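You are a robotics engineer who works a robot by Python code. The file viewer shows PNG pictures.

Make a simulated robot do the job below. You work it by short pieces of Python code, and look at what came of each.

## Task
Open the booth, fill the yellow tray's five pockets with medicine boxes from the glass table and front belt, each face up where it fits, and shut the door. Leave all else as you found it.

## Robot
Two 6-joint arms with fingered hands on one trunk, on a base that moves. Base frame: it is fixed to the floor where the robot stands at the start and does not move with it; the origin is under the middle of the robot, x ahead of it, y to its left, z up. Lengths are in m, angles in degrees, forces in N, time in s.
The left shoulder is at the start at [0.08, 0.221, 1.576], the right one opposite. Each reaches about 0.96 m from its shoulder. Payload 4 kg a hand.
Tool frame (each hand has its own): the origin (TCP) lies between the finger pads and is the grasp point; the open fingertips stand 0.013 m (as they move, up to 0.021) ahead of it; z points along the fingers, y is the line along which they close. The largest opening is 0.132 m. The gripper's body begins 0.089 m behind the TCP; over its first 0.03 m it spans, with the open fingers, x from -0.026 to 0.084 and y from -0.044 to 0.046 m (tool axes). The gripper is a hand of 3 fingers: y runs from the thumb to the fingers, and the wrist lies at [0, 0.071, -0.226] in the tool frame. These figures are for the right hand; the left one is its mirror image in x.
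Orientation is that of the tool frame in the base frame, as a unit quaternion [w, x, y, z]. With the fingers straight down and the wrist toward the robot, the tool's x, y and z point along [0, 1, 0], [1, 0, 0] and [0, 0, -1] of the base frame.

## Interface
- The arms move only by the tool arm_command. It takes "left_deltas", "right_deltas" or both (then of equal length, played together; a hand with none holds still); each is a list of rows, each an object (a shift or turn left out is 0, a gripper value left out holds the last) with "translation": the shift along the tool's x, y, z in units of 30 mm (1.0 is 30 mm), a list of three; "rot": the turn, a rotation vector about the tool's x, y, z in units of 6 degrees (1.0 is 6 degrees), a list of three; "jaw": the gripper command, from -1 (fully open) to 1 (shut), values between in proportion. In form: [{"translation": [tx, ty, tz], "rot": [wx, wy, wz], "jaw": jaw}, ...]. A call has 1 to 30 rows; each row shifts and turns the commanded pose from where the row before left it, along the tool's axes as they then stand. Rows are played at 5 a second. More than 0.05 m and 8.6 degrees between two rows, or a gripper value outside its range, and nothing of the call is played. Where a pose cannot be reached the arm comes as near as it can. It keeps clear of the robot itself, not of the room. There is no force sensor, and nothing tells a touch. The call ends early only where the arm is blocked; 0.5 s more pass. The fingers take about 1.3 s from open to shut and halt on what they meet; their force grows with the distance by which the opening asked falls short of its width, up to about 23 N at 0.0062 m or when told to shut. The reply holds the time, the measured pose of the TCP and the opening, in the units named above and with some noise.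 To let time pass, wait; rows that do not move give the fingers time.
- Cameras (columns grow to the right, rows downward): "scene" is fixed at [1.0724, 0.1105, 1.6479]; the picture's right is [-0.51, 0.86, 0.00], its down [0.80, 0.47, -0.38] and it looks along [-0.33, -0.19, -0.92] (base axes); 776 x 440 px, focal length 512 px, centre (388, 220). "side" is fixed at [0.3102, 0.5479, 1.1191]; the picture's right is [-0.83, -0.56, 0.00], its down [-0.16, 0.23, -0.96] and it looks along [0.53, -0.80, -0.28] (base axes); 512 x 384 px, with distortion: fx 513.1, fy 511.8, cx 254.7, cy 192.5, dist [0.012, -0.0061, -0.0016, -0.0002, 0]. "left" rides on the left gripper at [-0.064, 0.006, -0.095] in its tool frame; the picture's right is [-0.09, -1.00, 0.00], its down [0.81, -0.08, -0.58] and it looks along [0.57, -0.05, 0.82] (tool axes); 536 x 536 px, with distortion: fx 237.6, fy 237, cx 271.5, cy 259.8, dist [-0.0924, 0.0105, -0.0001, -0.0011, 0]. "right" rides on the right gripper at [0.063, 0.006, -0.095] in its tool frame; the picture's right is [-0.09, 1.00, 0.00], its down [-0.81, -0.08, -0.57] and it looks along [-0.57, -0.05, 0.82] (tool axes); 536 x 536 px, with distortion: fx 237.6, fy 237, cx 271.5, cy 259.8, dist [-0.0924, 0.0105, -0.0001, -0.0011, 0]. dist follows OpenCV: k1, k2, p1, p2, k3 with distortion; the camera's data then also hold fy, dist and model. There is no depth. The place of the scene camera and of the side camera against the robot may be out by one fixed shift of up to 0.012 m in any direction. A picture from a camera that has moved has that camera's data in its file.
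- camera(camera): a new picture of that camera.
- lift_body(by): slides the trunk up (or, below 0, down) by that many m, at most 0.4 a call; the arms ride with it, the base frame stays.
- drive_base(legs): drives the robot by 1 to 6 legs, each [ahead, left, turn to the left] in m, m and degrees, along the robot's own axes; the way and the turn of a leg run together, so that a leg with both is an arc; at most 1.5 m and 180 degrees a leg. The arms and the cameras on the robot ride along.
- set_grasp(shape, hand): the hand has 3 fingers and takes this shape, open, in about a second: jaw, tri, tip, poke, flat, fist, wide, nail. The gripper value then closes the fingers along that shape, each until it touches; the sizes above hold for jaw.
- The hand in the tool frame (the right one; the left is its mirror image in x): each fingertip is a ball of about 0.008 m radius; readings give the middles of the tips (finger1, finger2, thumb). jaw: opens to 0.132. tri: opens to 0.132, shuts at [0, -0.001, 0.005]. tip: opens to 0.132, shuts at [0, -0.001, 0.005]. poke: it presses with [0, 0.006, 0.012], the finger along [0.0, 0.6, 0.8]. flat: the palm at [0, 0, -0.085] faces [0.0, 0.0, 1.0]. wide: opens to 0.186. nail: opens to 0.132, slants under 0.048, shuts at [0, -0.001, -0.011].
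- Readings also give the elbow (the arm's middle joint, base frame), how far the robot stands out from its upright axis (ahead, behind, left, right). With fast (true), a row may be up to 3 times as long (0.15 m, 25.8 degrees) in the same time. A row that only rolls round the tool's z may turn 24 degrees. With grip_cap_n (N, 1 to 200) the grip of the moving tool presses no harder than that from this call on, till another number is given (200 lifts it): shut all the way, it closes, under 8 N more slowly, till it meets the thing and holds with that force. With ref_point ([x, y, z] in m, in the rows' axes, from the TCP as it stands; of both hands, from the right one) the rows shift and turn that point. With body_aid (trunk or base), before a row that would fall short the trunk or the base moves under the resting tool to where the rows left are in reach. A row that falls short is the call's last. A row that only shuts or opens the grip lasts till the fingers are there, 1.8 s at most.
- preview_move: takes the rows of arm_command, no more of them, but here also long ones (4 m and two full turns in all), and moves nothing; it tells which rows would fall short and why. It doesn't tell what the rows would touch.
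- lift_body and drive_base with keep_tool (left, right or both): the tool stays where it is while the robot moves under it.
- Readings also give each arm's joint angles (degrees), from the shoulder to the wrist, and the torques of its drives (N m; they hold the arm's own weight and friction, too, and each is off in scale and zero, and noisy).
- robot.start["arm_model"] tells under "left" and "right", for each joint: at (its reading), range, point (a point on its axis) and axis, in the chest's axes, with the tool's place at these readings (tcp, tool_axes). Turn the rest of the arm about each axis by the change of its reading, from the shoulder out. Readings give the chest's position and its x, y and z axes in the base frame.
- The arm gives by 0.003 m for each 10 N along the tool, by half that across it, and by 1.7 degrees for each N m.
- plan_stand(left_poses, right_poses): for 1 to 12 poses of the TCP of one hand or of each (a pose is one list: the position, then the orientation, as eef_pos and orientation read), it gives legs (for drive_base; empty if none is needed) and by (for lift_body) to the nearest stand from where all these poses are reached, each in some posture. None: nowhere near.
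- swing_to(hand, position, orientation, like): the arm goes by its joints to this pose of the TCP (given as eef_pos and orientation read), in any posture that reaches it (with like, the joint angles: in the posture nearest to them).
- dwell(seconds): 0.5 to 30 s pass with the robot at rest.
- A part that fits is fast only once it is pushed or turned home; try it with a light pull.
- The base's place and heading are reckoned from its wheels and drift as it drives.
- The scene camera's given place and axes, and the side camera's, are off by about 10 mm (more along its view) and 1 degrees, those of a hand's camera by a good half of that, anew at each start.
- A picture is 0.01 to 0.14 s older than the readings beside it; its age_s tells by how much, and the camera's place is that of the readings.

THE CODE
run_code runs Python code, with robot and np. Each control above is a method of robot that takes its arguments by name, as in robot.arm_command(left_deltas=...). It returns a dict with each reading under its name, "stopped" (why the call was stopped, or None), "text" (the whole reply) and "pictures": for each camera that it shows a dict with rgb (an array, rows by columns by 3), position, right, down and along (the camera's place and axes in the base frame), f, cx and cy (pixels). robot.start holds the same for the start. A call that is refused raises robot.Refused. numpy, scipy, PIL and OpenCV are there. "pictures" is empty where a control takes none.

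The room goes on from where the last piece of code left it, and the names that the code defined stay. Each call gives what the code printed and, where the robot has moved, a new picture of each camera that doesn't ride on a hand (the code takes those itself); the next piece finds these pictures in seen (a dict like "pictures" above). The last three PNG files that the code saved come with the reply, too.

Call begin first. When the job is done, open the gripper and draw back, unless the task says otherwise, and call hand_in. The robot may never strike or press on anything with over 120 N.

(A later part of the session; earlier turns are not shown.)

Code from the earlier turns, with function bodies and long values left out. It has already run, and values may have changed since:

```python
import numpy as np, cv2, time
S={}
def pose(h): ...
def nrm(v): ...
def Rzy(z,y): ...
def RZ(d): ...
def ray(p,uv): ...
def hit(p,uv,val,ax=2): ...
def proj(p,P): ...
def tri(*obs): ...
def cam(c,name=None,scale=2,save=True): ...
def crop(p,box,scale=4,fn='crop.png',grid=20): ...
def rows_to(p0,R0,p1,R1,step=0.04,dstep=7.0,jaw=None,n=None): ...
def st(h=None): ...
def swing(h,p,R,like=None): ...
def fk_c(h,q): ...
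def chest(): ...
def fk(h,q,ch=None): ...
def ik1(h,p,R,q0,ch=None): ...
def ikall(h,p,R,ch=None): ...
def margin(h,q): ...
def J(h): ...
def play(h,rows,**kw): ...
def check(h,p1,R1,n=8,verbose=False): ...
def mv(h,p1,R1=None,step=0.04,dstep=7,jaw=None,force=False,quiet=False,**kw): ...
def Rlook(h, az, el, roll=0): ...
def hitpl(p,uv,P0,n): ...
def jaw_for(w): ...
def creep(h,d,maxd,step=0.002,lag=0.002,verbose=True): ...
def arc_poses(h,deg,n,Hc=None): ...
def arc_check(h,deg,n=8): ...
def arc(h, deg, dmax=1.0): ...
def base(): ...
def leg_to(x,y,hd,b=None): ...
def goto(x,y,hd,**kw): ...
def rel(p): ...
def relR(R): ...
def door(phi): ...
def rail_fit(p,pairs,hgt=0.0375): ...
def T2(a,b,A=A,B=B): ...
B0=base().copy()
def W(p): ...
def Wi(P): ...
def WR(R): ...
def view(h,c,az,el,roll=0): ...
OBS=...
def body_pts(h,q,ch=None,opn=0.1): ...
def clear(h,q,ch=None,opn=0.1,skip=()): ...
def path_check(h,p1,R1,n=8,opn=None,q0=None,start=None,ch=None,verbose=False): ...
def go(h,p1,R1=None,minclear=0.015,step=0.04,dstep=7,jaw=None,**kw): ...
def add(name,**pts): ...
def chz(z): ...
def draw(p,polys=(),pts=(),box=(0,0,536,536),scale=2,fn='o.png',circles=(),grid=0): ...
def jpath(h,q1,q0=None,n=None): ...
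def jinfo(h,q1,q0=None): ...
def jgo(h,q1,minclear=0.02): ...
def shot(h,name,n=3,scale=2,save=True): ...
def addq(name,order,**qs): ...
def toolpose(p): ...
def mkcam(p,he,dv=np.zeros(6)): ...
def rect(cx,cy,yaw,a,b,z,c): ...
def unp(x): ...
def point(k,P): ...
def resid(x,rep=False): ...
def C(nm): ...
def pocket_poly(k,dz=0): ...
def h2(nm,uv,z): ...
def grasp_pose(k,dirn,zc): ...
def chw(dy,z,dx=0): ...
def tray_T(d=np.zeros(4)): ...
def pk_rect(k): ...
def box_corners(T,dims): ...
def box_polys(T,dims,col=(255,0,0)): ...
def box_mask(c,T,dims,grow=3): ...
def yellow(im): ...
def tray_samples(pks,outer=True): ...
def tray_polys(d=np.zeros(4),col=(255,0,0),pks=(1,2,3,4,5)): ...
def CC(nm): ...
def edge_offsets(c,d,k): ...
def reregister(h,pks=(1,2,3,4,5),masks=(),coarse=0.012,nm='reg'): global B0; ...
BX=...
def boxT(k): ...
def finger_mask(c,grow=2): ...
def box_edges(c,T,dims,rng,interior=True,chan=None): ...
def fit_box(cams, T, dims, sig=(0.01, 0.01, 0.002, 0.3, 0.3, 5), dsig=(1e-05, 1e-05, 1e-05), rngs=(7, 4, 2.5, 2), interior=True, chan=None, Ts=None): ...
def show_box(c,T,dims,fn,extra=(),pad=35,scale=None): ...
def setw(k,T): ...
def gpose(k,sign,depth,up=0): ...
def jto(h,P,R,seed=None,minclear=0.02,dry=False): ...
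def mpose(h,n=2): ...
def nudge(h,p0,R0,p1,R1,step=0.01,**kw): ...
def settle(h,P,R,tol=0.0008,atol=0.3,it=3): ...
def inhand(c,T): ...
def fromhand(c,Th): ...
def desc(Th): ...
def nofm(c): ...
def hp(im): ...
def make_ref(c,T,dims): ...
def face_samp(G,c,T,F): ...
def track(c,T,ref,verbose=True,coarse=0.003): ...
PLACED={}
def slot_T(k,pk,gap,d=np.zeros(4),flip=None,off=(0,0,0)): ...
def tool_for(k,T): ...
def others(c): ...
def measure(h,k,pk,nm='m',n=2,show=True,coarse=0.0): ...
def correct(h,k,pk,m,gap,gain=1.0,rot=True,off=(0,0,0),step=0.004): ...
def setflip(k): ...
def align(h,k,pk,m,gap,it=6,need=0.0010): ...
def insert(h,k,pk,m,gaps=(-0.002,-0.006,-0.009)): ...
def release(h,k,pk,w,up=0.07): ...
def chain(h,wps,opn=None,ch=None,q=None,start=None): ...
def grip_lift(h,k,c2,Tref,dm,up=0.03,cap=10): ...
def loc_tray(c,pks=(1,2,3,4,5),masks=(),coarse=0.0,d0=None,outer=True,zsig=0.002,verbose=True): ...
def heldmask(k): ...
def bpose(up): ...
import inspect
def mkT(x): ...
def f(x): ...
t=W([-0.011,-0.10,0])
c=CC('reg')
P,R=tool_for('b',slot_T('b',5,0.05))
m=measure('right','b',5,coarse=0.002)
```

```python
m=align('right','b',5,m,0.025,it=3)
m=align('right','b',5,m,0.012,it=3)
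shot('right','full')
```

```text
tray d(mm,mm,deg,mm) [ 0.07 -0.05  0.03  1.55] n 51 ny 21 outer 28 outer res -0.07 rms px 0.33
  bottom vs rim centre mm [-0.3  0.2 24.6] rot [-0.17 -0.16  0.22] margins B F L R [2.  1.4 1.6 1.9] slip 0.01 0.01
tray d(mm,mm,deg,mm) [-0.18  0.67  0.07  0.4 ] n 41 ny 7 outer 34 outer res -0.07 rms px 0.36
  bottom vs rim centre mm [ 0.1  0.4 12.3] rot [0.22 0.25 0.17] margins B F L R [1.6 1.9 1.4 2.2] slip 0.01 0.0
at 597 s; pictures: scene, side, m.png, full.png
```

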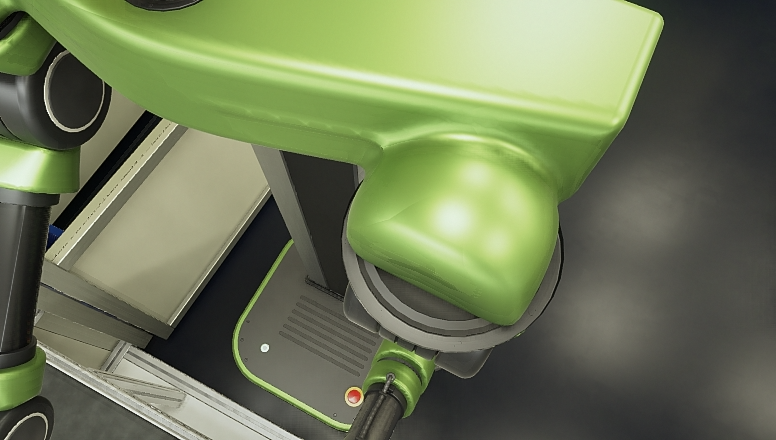

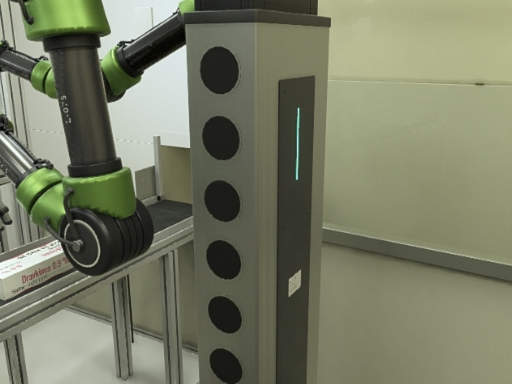

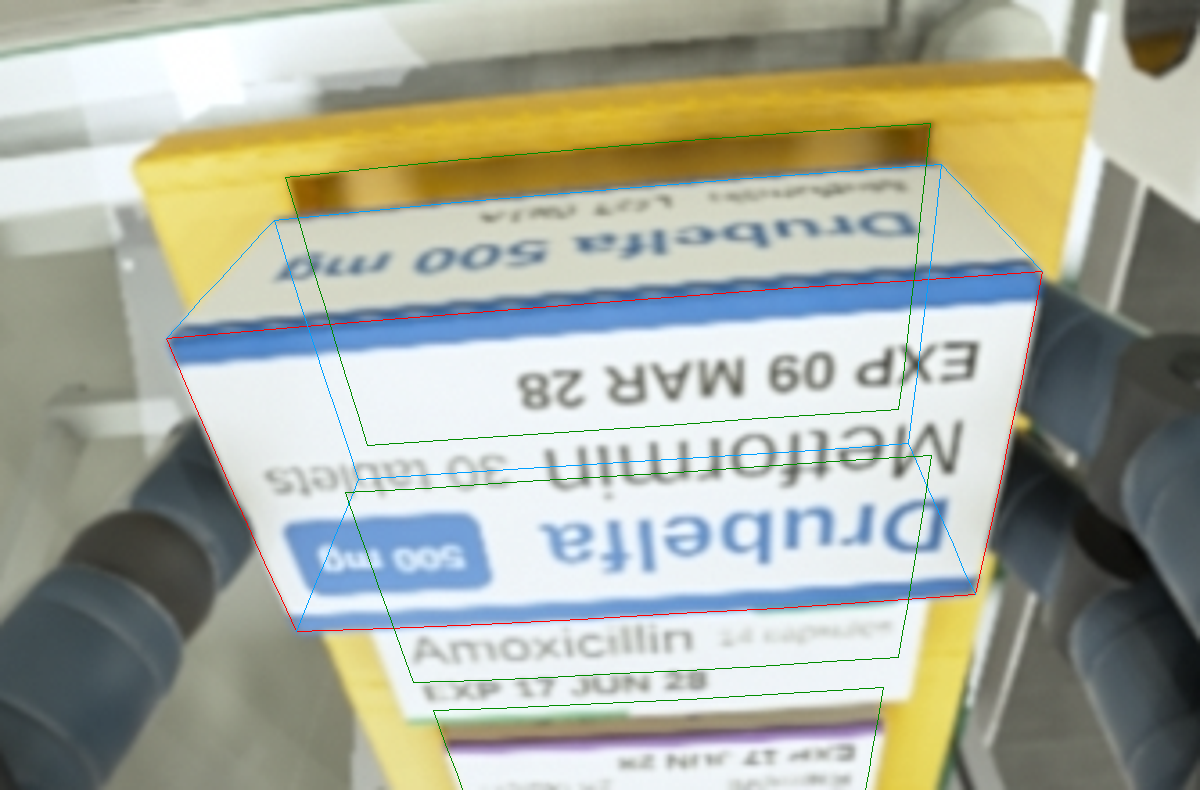

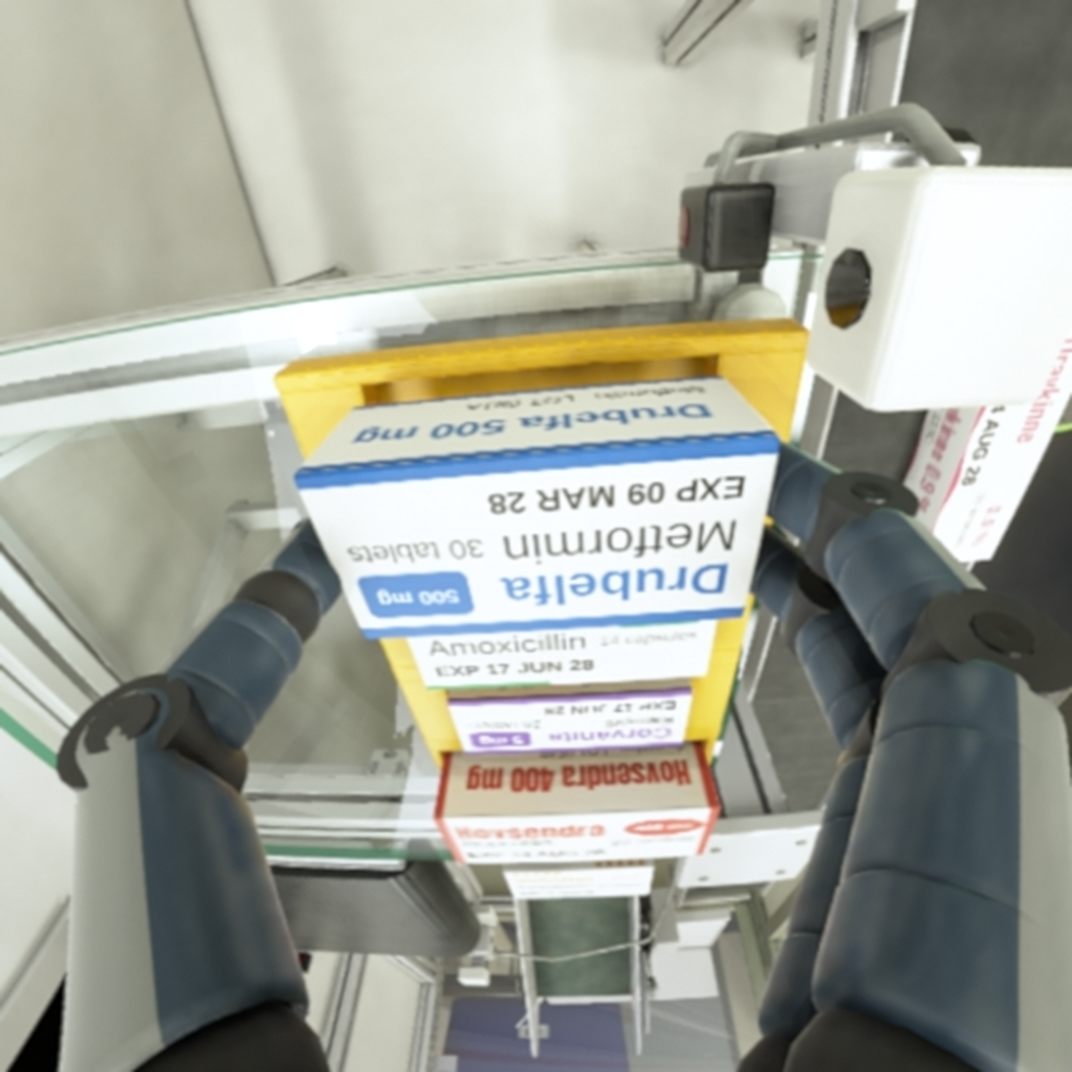

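```python
m=align('right','b',5,m,0.003,it=4)
if m['mg'].min()>0.0009:
    m=insert('right','b',5,m)
shot('right','full')
```

```text
tray d(mm,mm,deg,mm) [ 0.08 -0.9  -0.03  0.97] n 36 ny 1 outer 35 outer res -0.1 rms px 0.35
  bottom vs rim centre mm [-0.2  0.4  3.1] rot [0.28 0.23 0.25] margins B F L R [1.9 1.5 1.3 2.1] slip 0.0 0.02
tray d(mm,mm,deg,mm) [0.13 0.03 0.02 0.44] n 36 ny 0 outer 36 outer res -0.06 rms px 0.25
  bottom vs rim centre mm [-0.3 -1.1 -2. ] rot [0.17 0.32 0.19] margins B F L R [2.1 1.4 2.8 0.7] slip 0.03 0.07
tray d(mm,mm,deg,mm) [ 0.91  0.01 -0.2   1.33] n 42 ny 0 outer 42 outer res -0.03 rms px 0.23
  bottom vs rim centre mm [ 0.1  0.4 -6.1] rot [0.25 0.26 0.41] margins B F L R [1.6 1.7 1.2 2. ] slip 0.0 0.01
tray d(mm,mm,deg,mm) [-0.19 -0.02 -0.09  1.06] n 38 ny 0 outer 38 outer res -0.04 rms px 0.2
  bottom vs rim centre mm [ 0.2  0.3 -9.1] rot [0.2  0.31 0.33] margins B F L R [1.5 1.9 1.3 2. ] slip 0.02 0.01
at 606 s; pictures: scene, side, m.png, full.png
```

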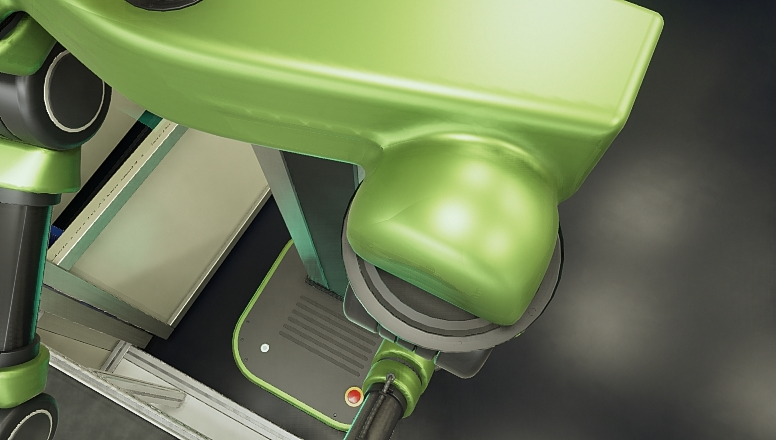

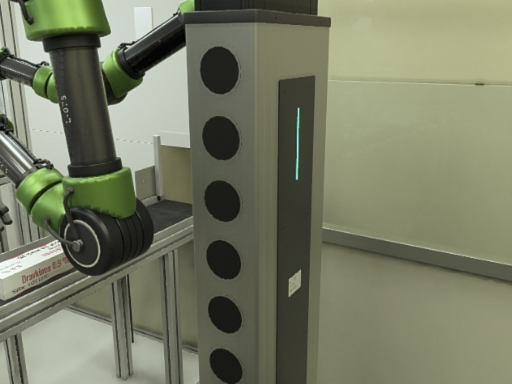

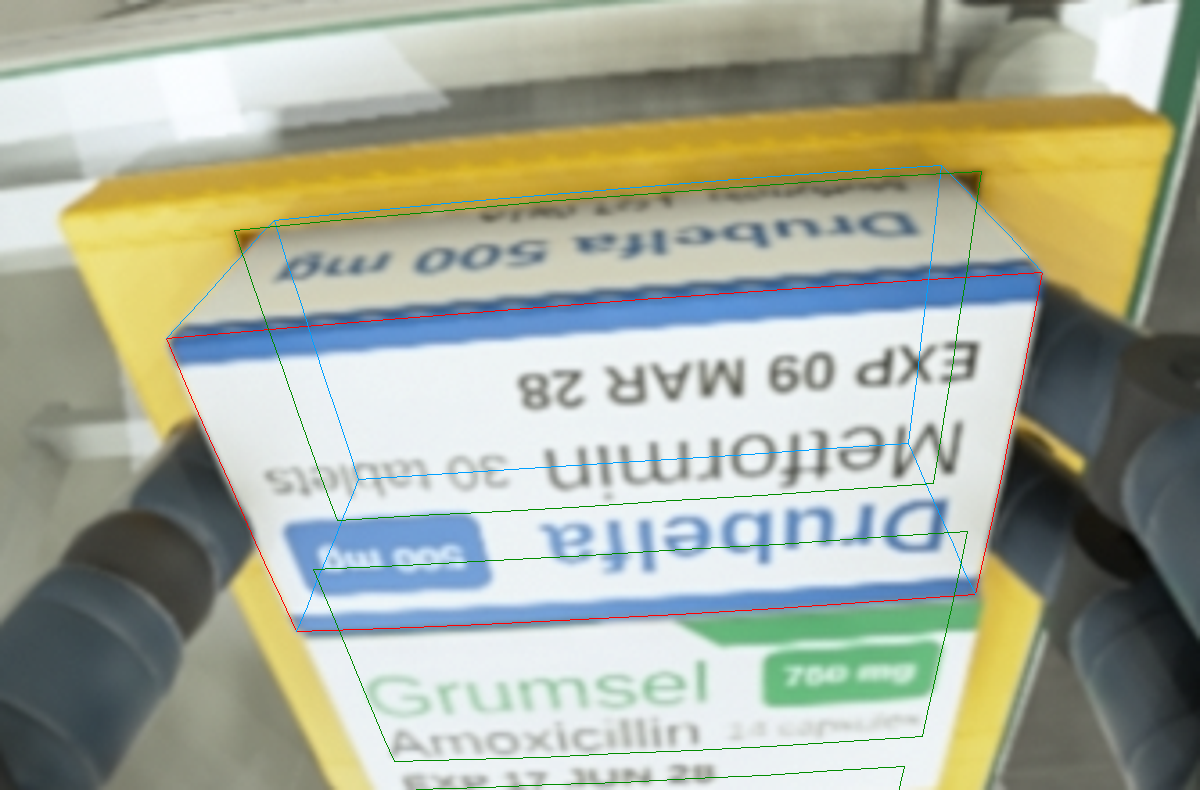

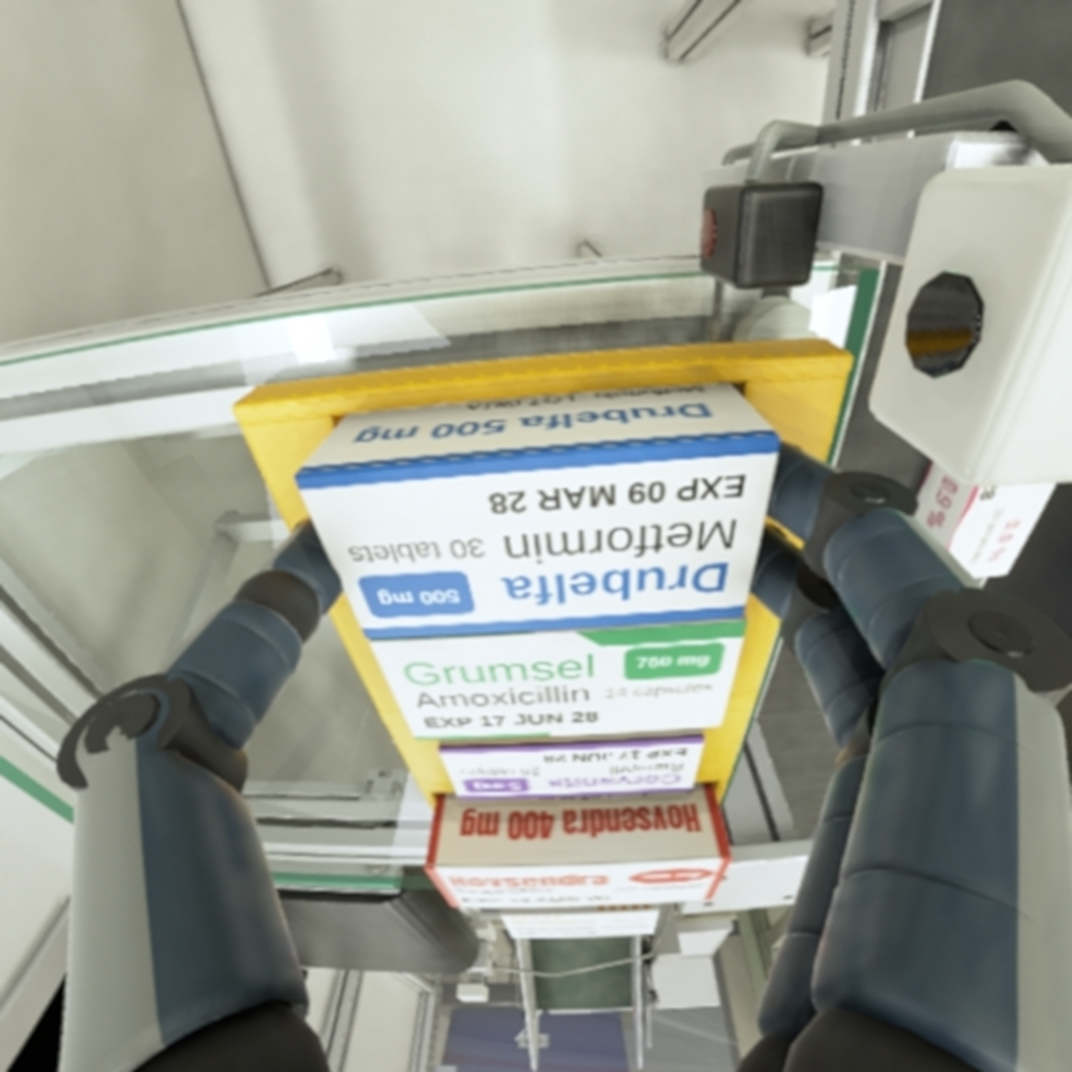

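```python
m=release('right','b',5,jaw_for(0.110),up=0.10)
```

```text
open 0.109 [[0.0124, 0.0614, 0.0053], [-0.0122, 0.0623, 0.0049], [-0.0002, -0.0644, 0.0033]]
tray d(mm,mm,deg,mm) [-0.18  0.02 -0.09  0.97] n 45 ny 0 outer 45 outer res -0.02 rms px 0.2
  bottom vs rim centre mm [  0.2  -0.  -11.1] rot [0.01 0.14 0.55] margins B F L R [1.4 1.8 1.5 1.4] slip 2.24 0.34
right W [ 0.7831 -0.1698  0.9657] err [-0.0009  0.0008  0.0004] ang 0.0 open 0.109 J [-13.6, 58.6, 0.0, 59.5, -8.3, -79.0, -168.6] (0.012, 'fing-sens')
at 613 s; pictures: scene, side, rel.png, after.png
```

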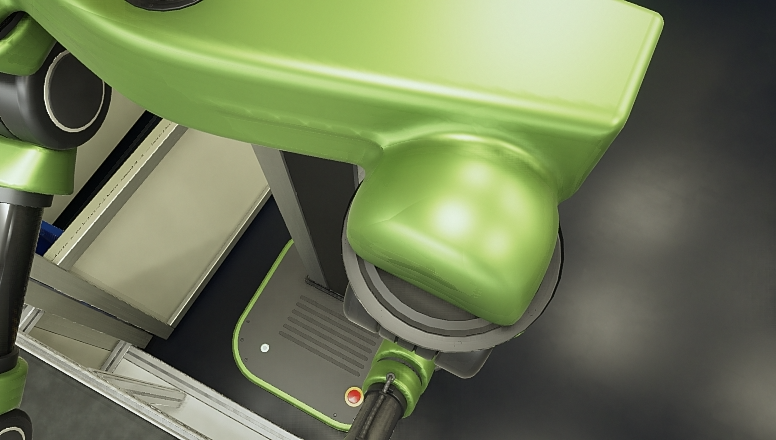

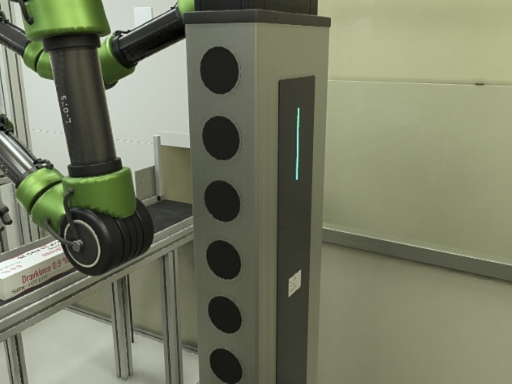

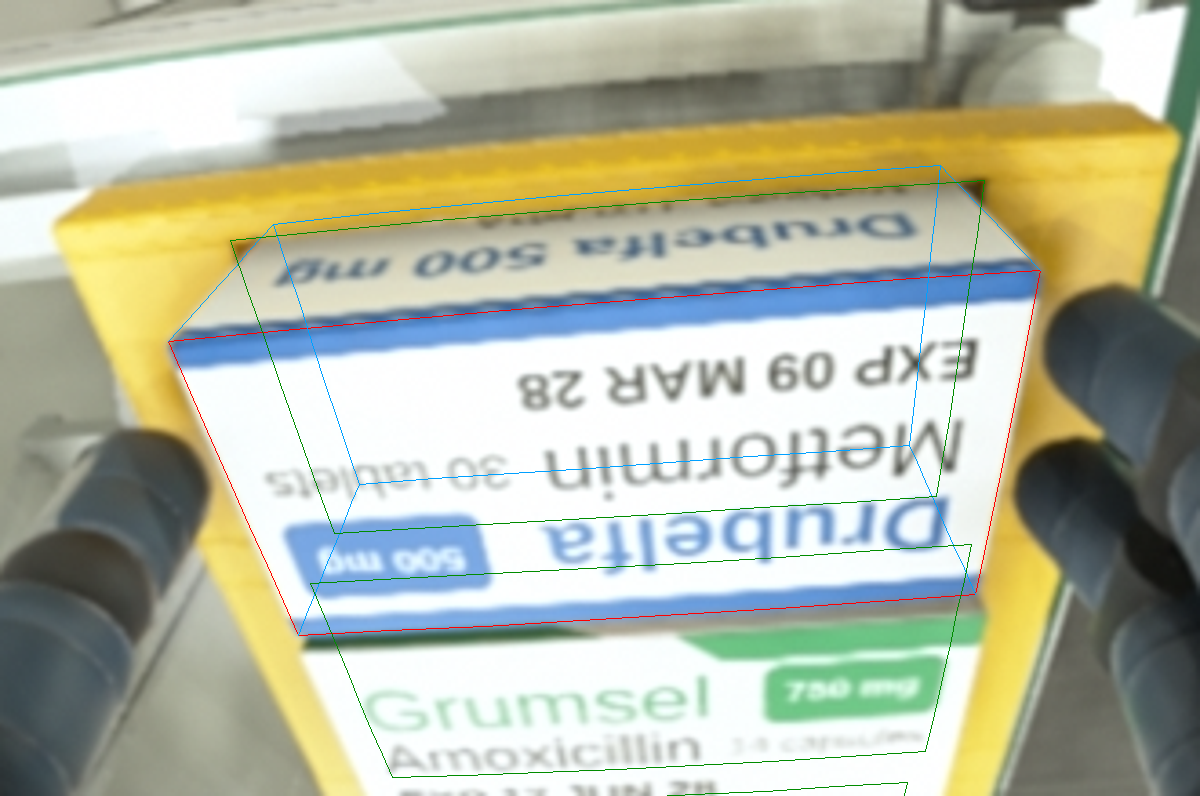

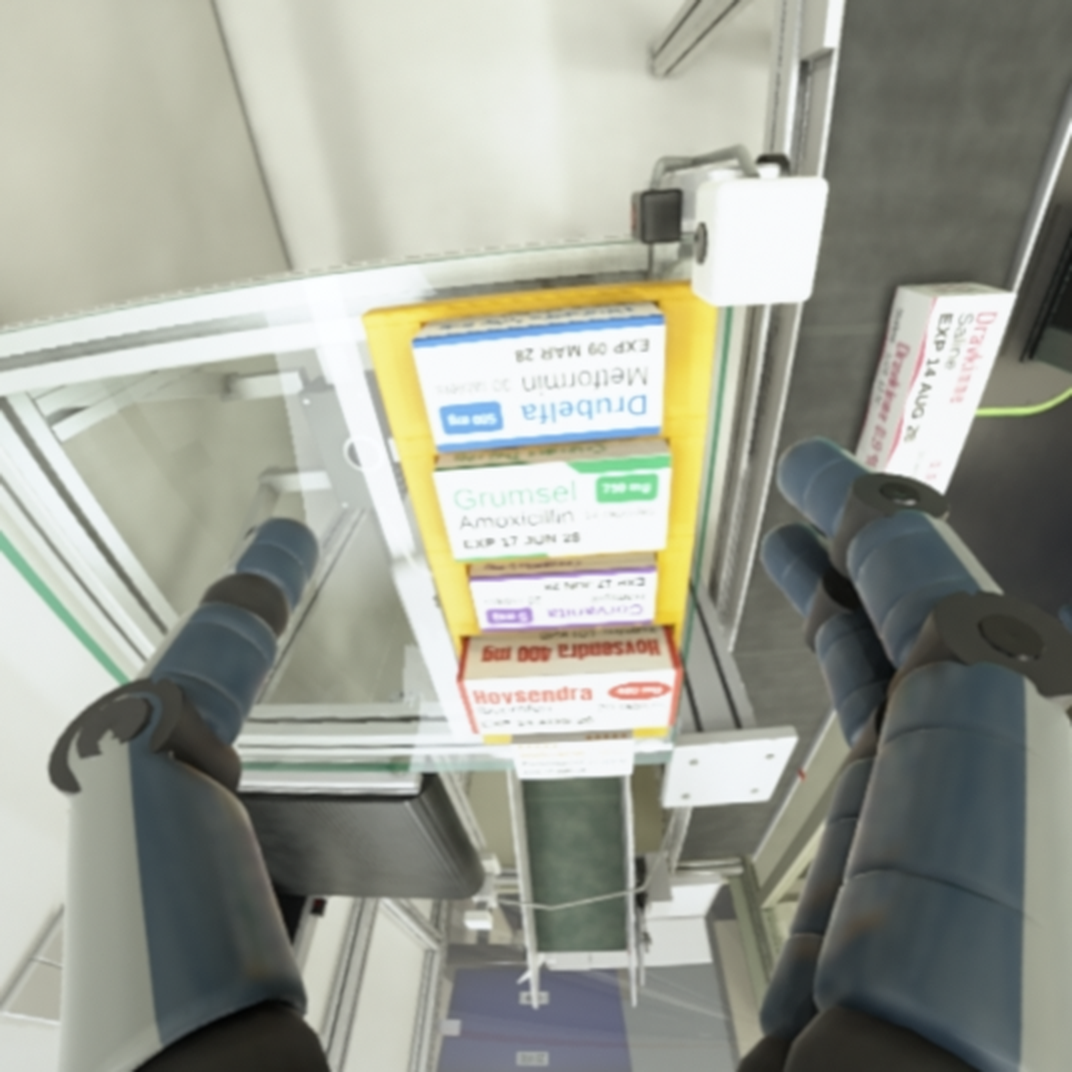

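```python
p,R=pose('right'); go('right',W([0.775,-0.02,0.985]),RZ(-8)@R,step=0.035)
shot('right','fin_r'); shot('left','fin_l')
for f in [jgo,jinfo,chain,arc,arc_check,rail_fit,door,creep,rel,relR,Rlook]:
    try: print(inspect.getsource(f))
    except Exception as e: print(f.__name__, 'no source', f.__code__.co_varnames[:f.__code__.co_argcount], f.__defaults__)
```

```text
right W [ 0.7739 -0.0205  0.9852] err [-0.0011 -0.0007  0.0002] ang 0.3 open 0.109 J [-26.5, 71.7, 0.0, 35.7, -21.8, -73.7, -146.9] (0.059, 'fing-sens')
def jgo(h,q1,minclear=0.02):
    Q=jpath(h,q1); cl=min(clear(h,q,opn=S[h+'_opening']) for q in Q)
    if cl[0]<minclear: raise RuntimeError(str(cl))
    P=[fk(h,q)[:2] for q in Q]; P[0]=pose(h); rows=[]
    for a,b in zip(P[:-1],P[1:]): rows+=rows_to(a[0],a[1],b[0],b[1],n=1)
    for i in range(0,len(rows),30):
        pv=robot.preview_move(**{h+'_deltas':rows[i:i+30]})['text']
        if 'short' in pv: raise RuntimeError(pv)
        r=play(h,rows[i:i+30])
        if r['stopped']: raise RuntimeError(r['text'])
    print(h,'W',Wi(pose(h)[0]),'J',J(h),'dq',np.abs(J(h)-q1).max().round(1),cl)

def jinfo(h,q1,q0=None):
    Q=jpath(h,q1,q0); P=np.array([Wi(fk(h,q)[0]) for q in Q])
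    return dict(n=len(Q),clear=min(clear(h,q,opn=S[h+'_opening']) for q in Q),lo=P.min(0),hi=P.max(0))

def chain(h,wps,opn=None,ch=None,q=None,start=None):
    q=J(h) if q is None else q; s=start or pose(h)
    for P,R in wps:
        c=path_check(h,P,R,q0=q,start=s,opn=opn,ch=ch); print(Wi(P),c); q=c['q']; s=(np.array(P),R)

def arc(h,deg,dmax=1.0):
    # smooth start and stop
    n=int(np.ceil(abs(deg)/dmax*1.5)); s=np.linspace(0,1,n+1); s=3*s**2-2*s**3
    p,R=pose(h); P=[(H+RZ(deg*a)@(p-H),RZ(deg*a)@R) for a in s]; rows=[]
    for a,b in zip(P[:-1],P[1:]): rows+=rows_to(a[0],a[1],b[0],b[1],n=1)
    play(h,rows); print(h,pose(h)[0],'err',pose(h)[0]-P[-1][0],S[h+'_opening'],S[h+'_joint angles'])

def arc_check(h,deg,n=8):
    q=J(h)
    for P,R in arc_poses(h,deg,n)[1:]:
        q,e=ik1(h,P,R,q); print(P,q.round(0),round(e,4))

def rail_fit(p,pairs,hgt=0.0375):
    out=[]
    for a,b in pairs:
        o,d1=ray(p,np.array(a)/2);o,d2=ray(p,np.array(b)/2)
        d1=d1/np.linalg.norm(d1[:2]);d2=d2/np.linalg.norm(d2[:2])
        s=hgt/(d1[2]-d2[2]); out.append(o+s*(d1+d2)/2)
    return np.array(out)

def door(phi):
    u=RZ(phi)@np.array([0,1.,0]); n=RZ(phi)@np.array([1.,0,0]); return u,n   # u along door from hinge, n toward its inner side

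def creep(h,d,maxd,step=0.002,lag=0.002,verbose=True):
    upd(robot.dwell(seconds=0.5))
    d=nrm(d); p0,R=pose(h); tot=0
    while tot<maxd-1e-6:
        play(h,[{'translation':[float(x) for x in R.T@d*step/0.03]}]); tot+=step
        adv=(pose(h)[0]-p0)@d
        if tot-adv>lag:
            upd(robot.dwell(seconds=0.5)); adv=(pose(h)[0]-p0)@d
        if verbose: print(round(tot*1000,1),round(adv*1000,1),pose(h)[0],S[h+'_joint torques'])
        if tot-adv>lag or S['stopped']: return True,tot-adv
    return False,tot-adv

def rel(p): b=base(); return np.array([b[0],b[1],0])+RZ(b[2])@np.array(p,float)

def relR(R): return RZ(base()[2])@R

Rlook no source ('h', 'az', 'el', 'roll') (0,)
at 618 s; pictures: scene, side, fin_r.png, fin_l.png
```

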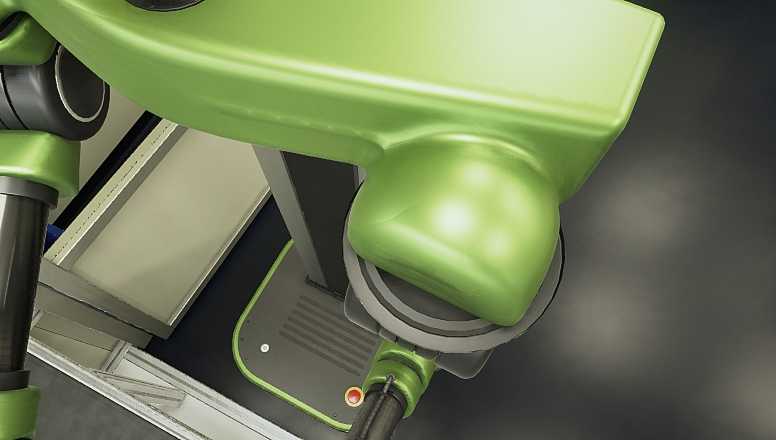

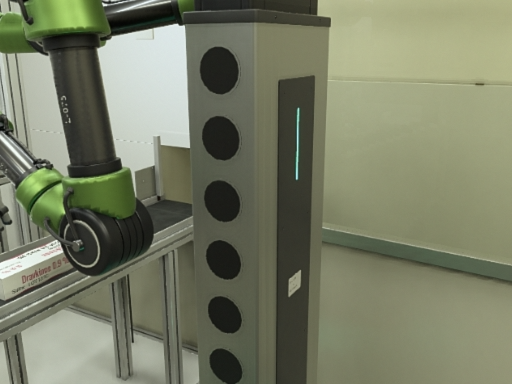

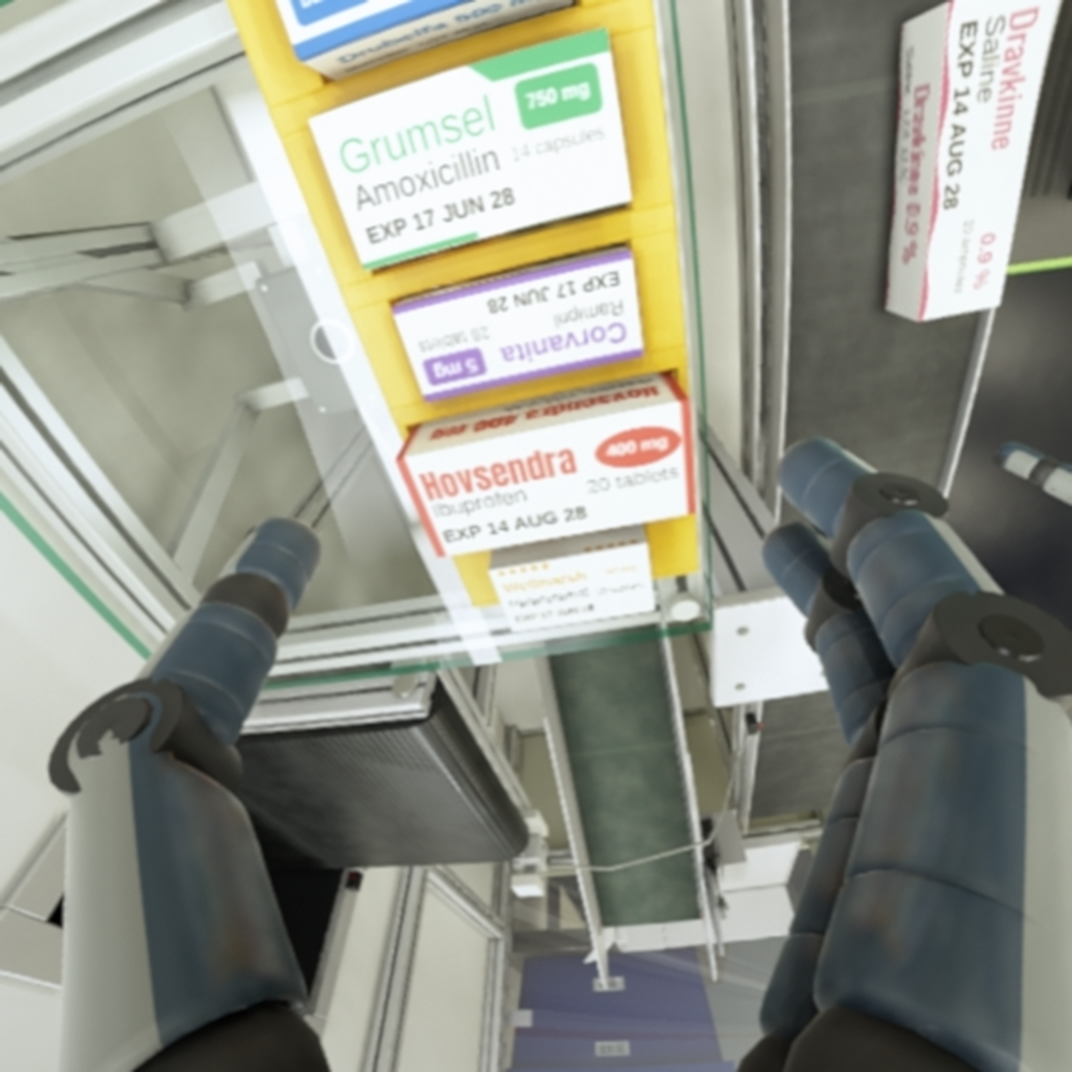

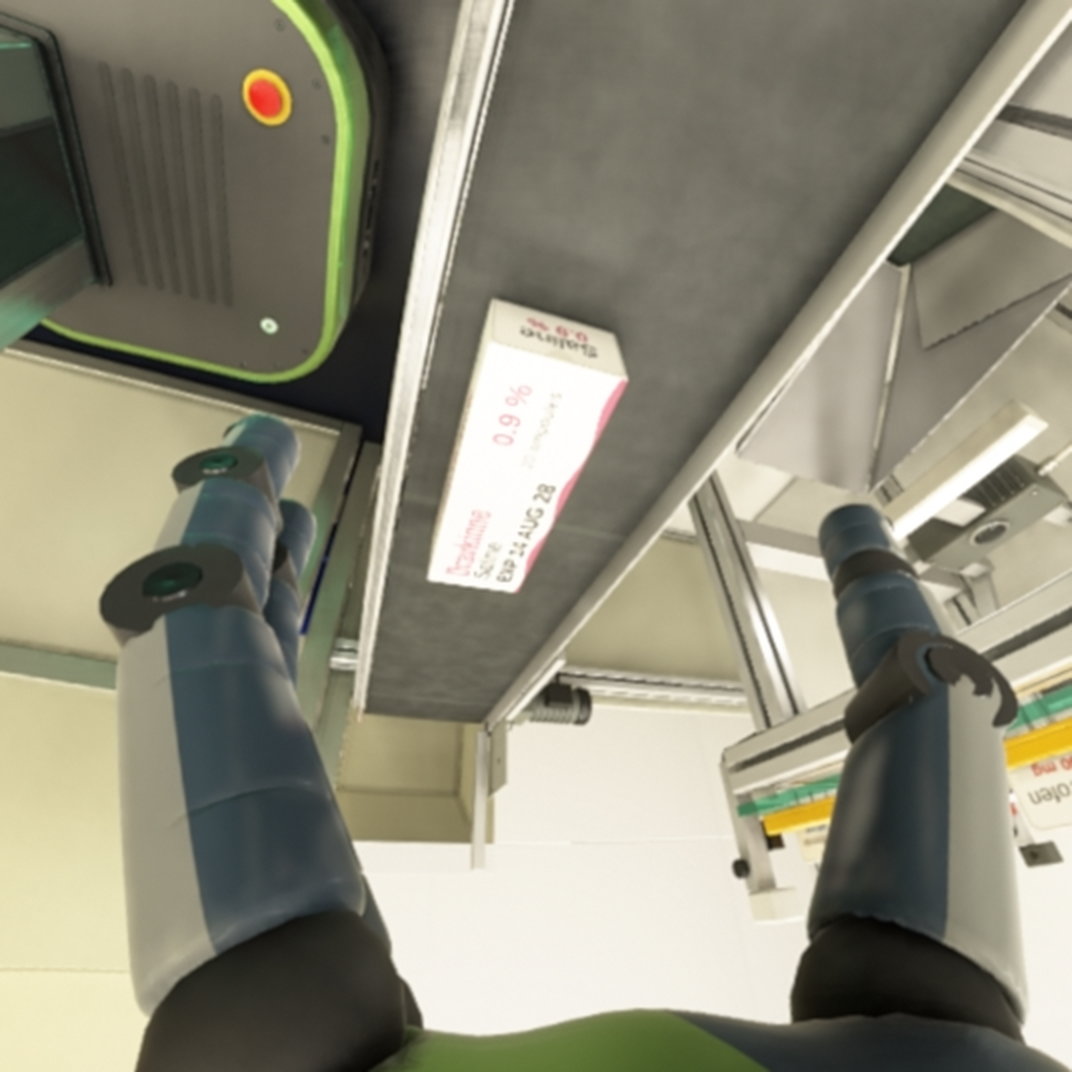

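```python
for x,y in [(-0.38,-0.06),(-0.80,0.04)]:
    t=W([x,y,0]); goto(t[0],t[1],B0[2])
    print(Wi([*base()[:2],0]),Wi(pose('left')[0]),Wi(pose('right')[0]),S['stands out'])
    if S['stopped']: break
print(J('left'),J('right'))
print(robot.start['arm_model']['right'])
```

```text
base [0.5403, -0.0976, 7.4] None
[-0.3895 -0.0618  0.    ] [0.0311 0.1298 0.806 ] [0.4005 0.0247 0.984 ] [0.863, 0.29, 0.303, 0.316]
base [0.1159, -0.047, 7.2] None
[-0.8042  0.0416  0.    ] [-0.3868  0.2343  0.8057] [-0.018   0.1291  0.9837] [0.863, 0.29, 0.303, 0.316]
[   0.3  -15.7    0.   140.4    0.2  -79.3 -160.1] [ -26.5   71.7    0.    35.6  -21.8  -73.6 -146.9]
{'at': [4.18, 23.96, 0.0, 50.95, -2.95, -114.71, -4.44], 'range': [[-107.0, 107.0], [-66.0, 124.0], [0.0, 0.0], [2.0, 147.0], [-164.0, 164.0], [-115.0, 115.0], [-172.0, 172.0]], 'point': [[0.0754, -0.2203, 0.104], [0.0757, -0.2203, 0.0004], [0.1215, -0.2237, -0.1023], [0.263, -0.2341, -0.3263], [0.3587, -0.2411, -0.3912], [0.5829, -0.2575, -0.4511], [0.5381, -0.2575, -0.5049]], 'axis': [[0.0028, -0.0003, -1.0], [-0.073, -0.9973, 0.0001], [0.0, 0.0, 0.0], [-0.073, -0.9973, 0.0001], [0.9637, -0.0705, -0.2576], [-0.0597, -0.997, 0.0498], [-0.6393, -0.0002, -0.7689]], 'slides': [False, False, False, False, False, False, False], 'tcp': [0.5132, -0.2575, -0.677], 'tool_axes': [[0.0001, 1.0, -0.0003], [1.0, -0.0001, 0.0045], [0.0045, -0.0003, -1.0]]}
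at 624 s; pictures: scene, side
```

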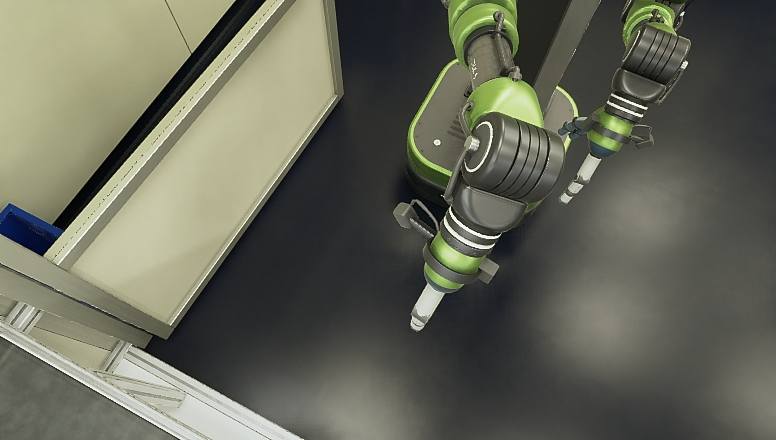

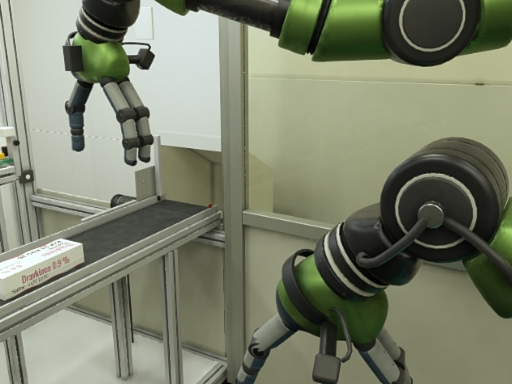

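```python
print(Rlook('right',0,-20).round(2)); print(Rlook('right',0,-35).round(2))
OBS['rdoor']=([-0.85,-0.7,0],[0.34,-0.515,1.56])
qa=np.array([0,25,0,110,0,-70,-60.]); qb=np.array([20,10,0,120,80,-60,20.])
for q in (qa,qb):
    p,R=fk('right',q)[:2]; print(Wi(p),(RZ(-B0[2])@R).round(2))
print(jinfo('right',qa),jinfo('right',qb,qa))
for az,pp in [(-60,(0.5,-0.25,1.0)),(-100,(0.40,-0.36,1.0)),(-130,(0.30,-0.36,1.0))]:
    P=rel(pp); R=relR(Rlook('right',az,-25))
    q,e=ik1('right',P,R,qb); print(az,q.round(0),round(e,4),clear('right',q,None,0.11))
```

```text
[[-0.26  0.    0.97]
 [ 0.   -1.    0.  ]
 [ 0.97  0.    0.26]]
[[ 0.  0.  1.]
 [ 0. -1.  0.]
 [ 1.  0.  0.]]
[-0.044  -0.0972  1.0689] [[-0.37 -0.42  0.83]
 [ 0.5   0.66  0.56]
 [-0.79  0.62 -0.03]]
[-0.1437 -0.2391  1.1319] [[-0.37 -0.04  0.93]
 [ 0.13 -0.99  0.  ]
 [ 0.92  0.12  0.37]]
{'n': 19, 'clear': (0.268, 'elbow-rdoor'), 'lo': array([-0.044 , -0.0972,  0.9709]), 'hi': array([0.022 , 0.1294, 1.0689])} {'n': 19, 'clear': (0.135, 'wrist-rdoor'), 'lo': array([-0.1437, -0.2391,  1.0689]), 'hi': array([-0.044 , -0.0972,  1.1337])}
-60 [-27. -14.   0. 128. 102.  48. -32.] 0.0 (0.244, 'elbow-rdoor')
-100 [-17. -10.   0. 124.  88.  75. -30.] 0.0 (0.172, 'thumb-rdoor')
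-130 [-14.  -7.   0. 122.  77.  99. -33.] 0.0 (0.143, 'thumb-rdoor')
at 624 s; pictures: none, as the robot has not moved
```

```python
q1=np.array([-10,5,0,120,90,0,-10.]); q2=np.array([-27,-14,0,128,102,48,-32.]); q3=np.array([-17,-10,0,124,88,75,-30.]); q4=np.array([-14,-7,0,122,77,99,-33.])
print(jinfo('right',q1,qa),jinfo('right',q2,q1))
jgo('right',qa,0.1); jgo('right',q1,0.1); jgo('right',q2,0.1); shot('right','d60')
jgo('right',q3,0.1); shot('right','d100')
jgo('right',q4,0.1); shot('right','d130')
```

```text
{'n': 23, 'clear': (0.268, 'elbow-rdoor'), 'lo': array([-0.1733, -0.1701,  1.0689]), 'hi': array([-0.044 , -0.0291,  1.219 ])} {'n': 9, 'clear': (0.242, 'elbow-rdoor'), 'lo': array([-0.3073, -0.2112,  0.9991]), 'hi': array([-0.1729, -0.1701,  1.162 ])}
right W [-0.0456 -0.099   1.0694] J [  0.   24.7   0.  110.8  -0.2 -70.3 -60. ] dq 0.8 (0.268, 'elbow-rdoor')
right W [-0.1727 -0.1691  1.1633] J [-10.1   4.8   0.  120.4  80.9  -0.2  -0.9] dq 9.1 (0.266, 'elbow-rdoor')
right W [-0.3099 -0.211   1.0015] J [-27.5 -14.4   0.  129.  102.4  48.5 -32.9] dq 1.0 (0.242, 'elbow-rdoor')
right W [-0.406  -0.3222  0.9976] J [-17.1 -10.2   0.  124.2  87.8  75.1 -29.7] dq 0.3 (0.169, 'thumb-rdoor')
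right W [-0.5015 -0.3161  1.0036] J [-14.1  -7.1   0.  122.4  76.7  99.  -33.4] dq 0.4 (0.145, 'thumb-rdoor')
at 644 s; pictures: scene, side, d60.png, d100.png, d130.png
```

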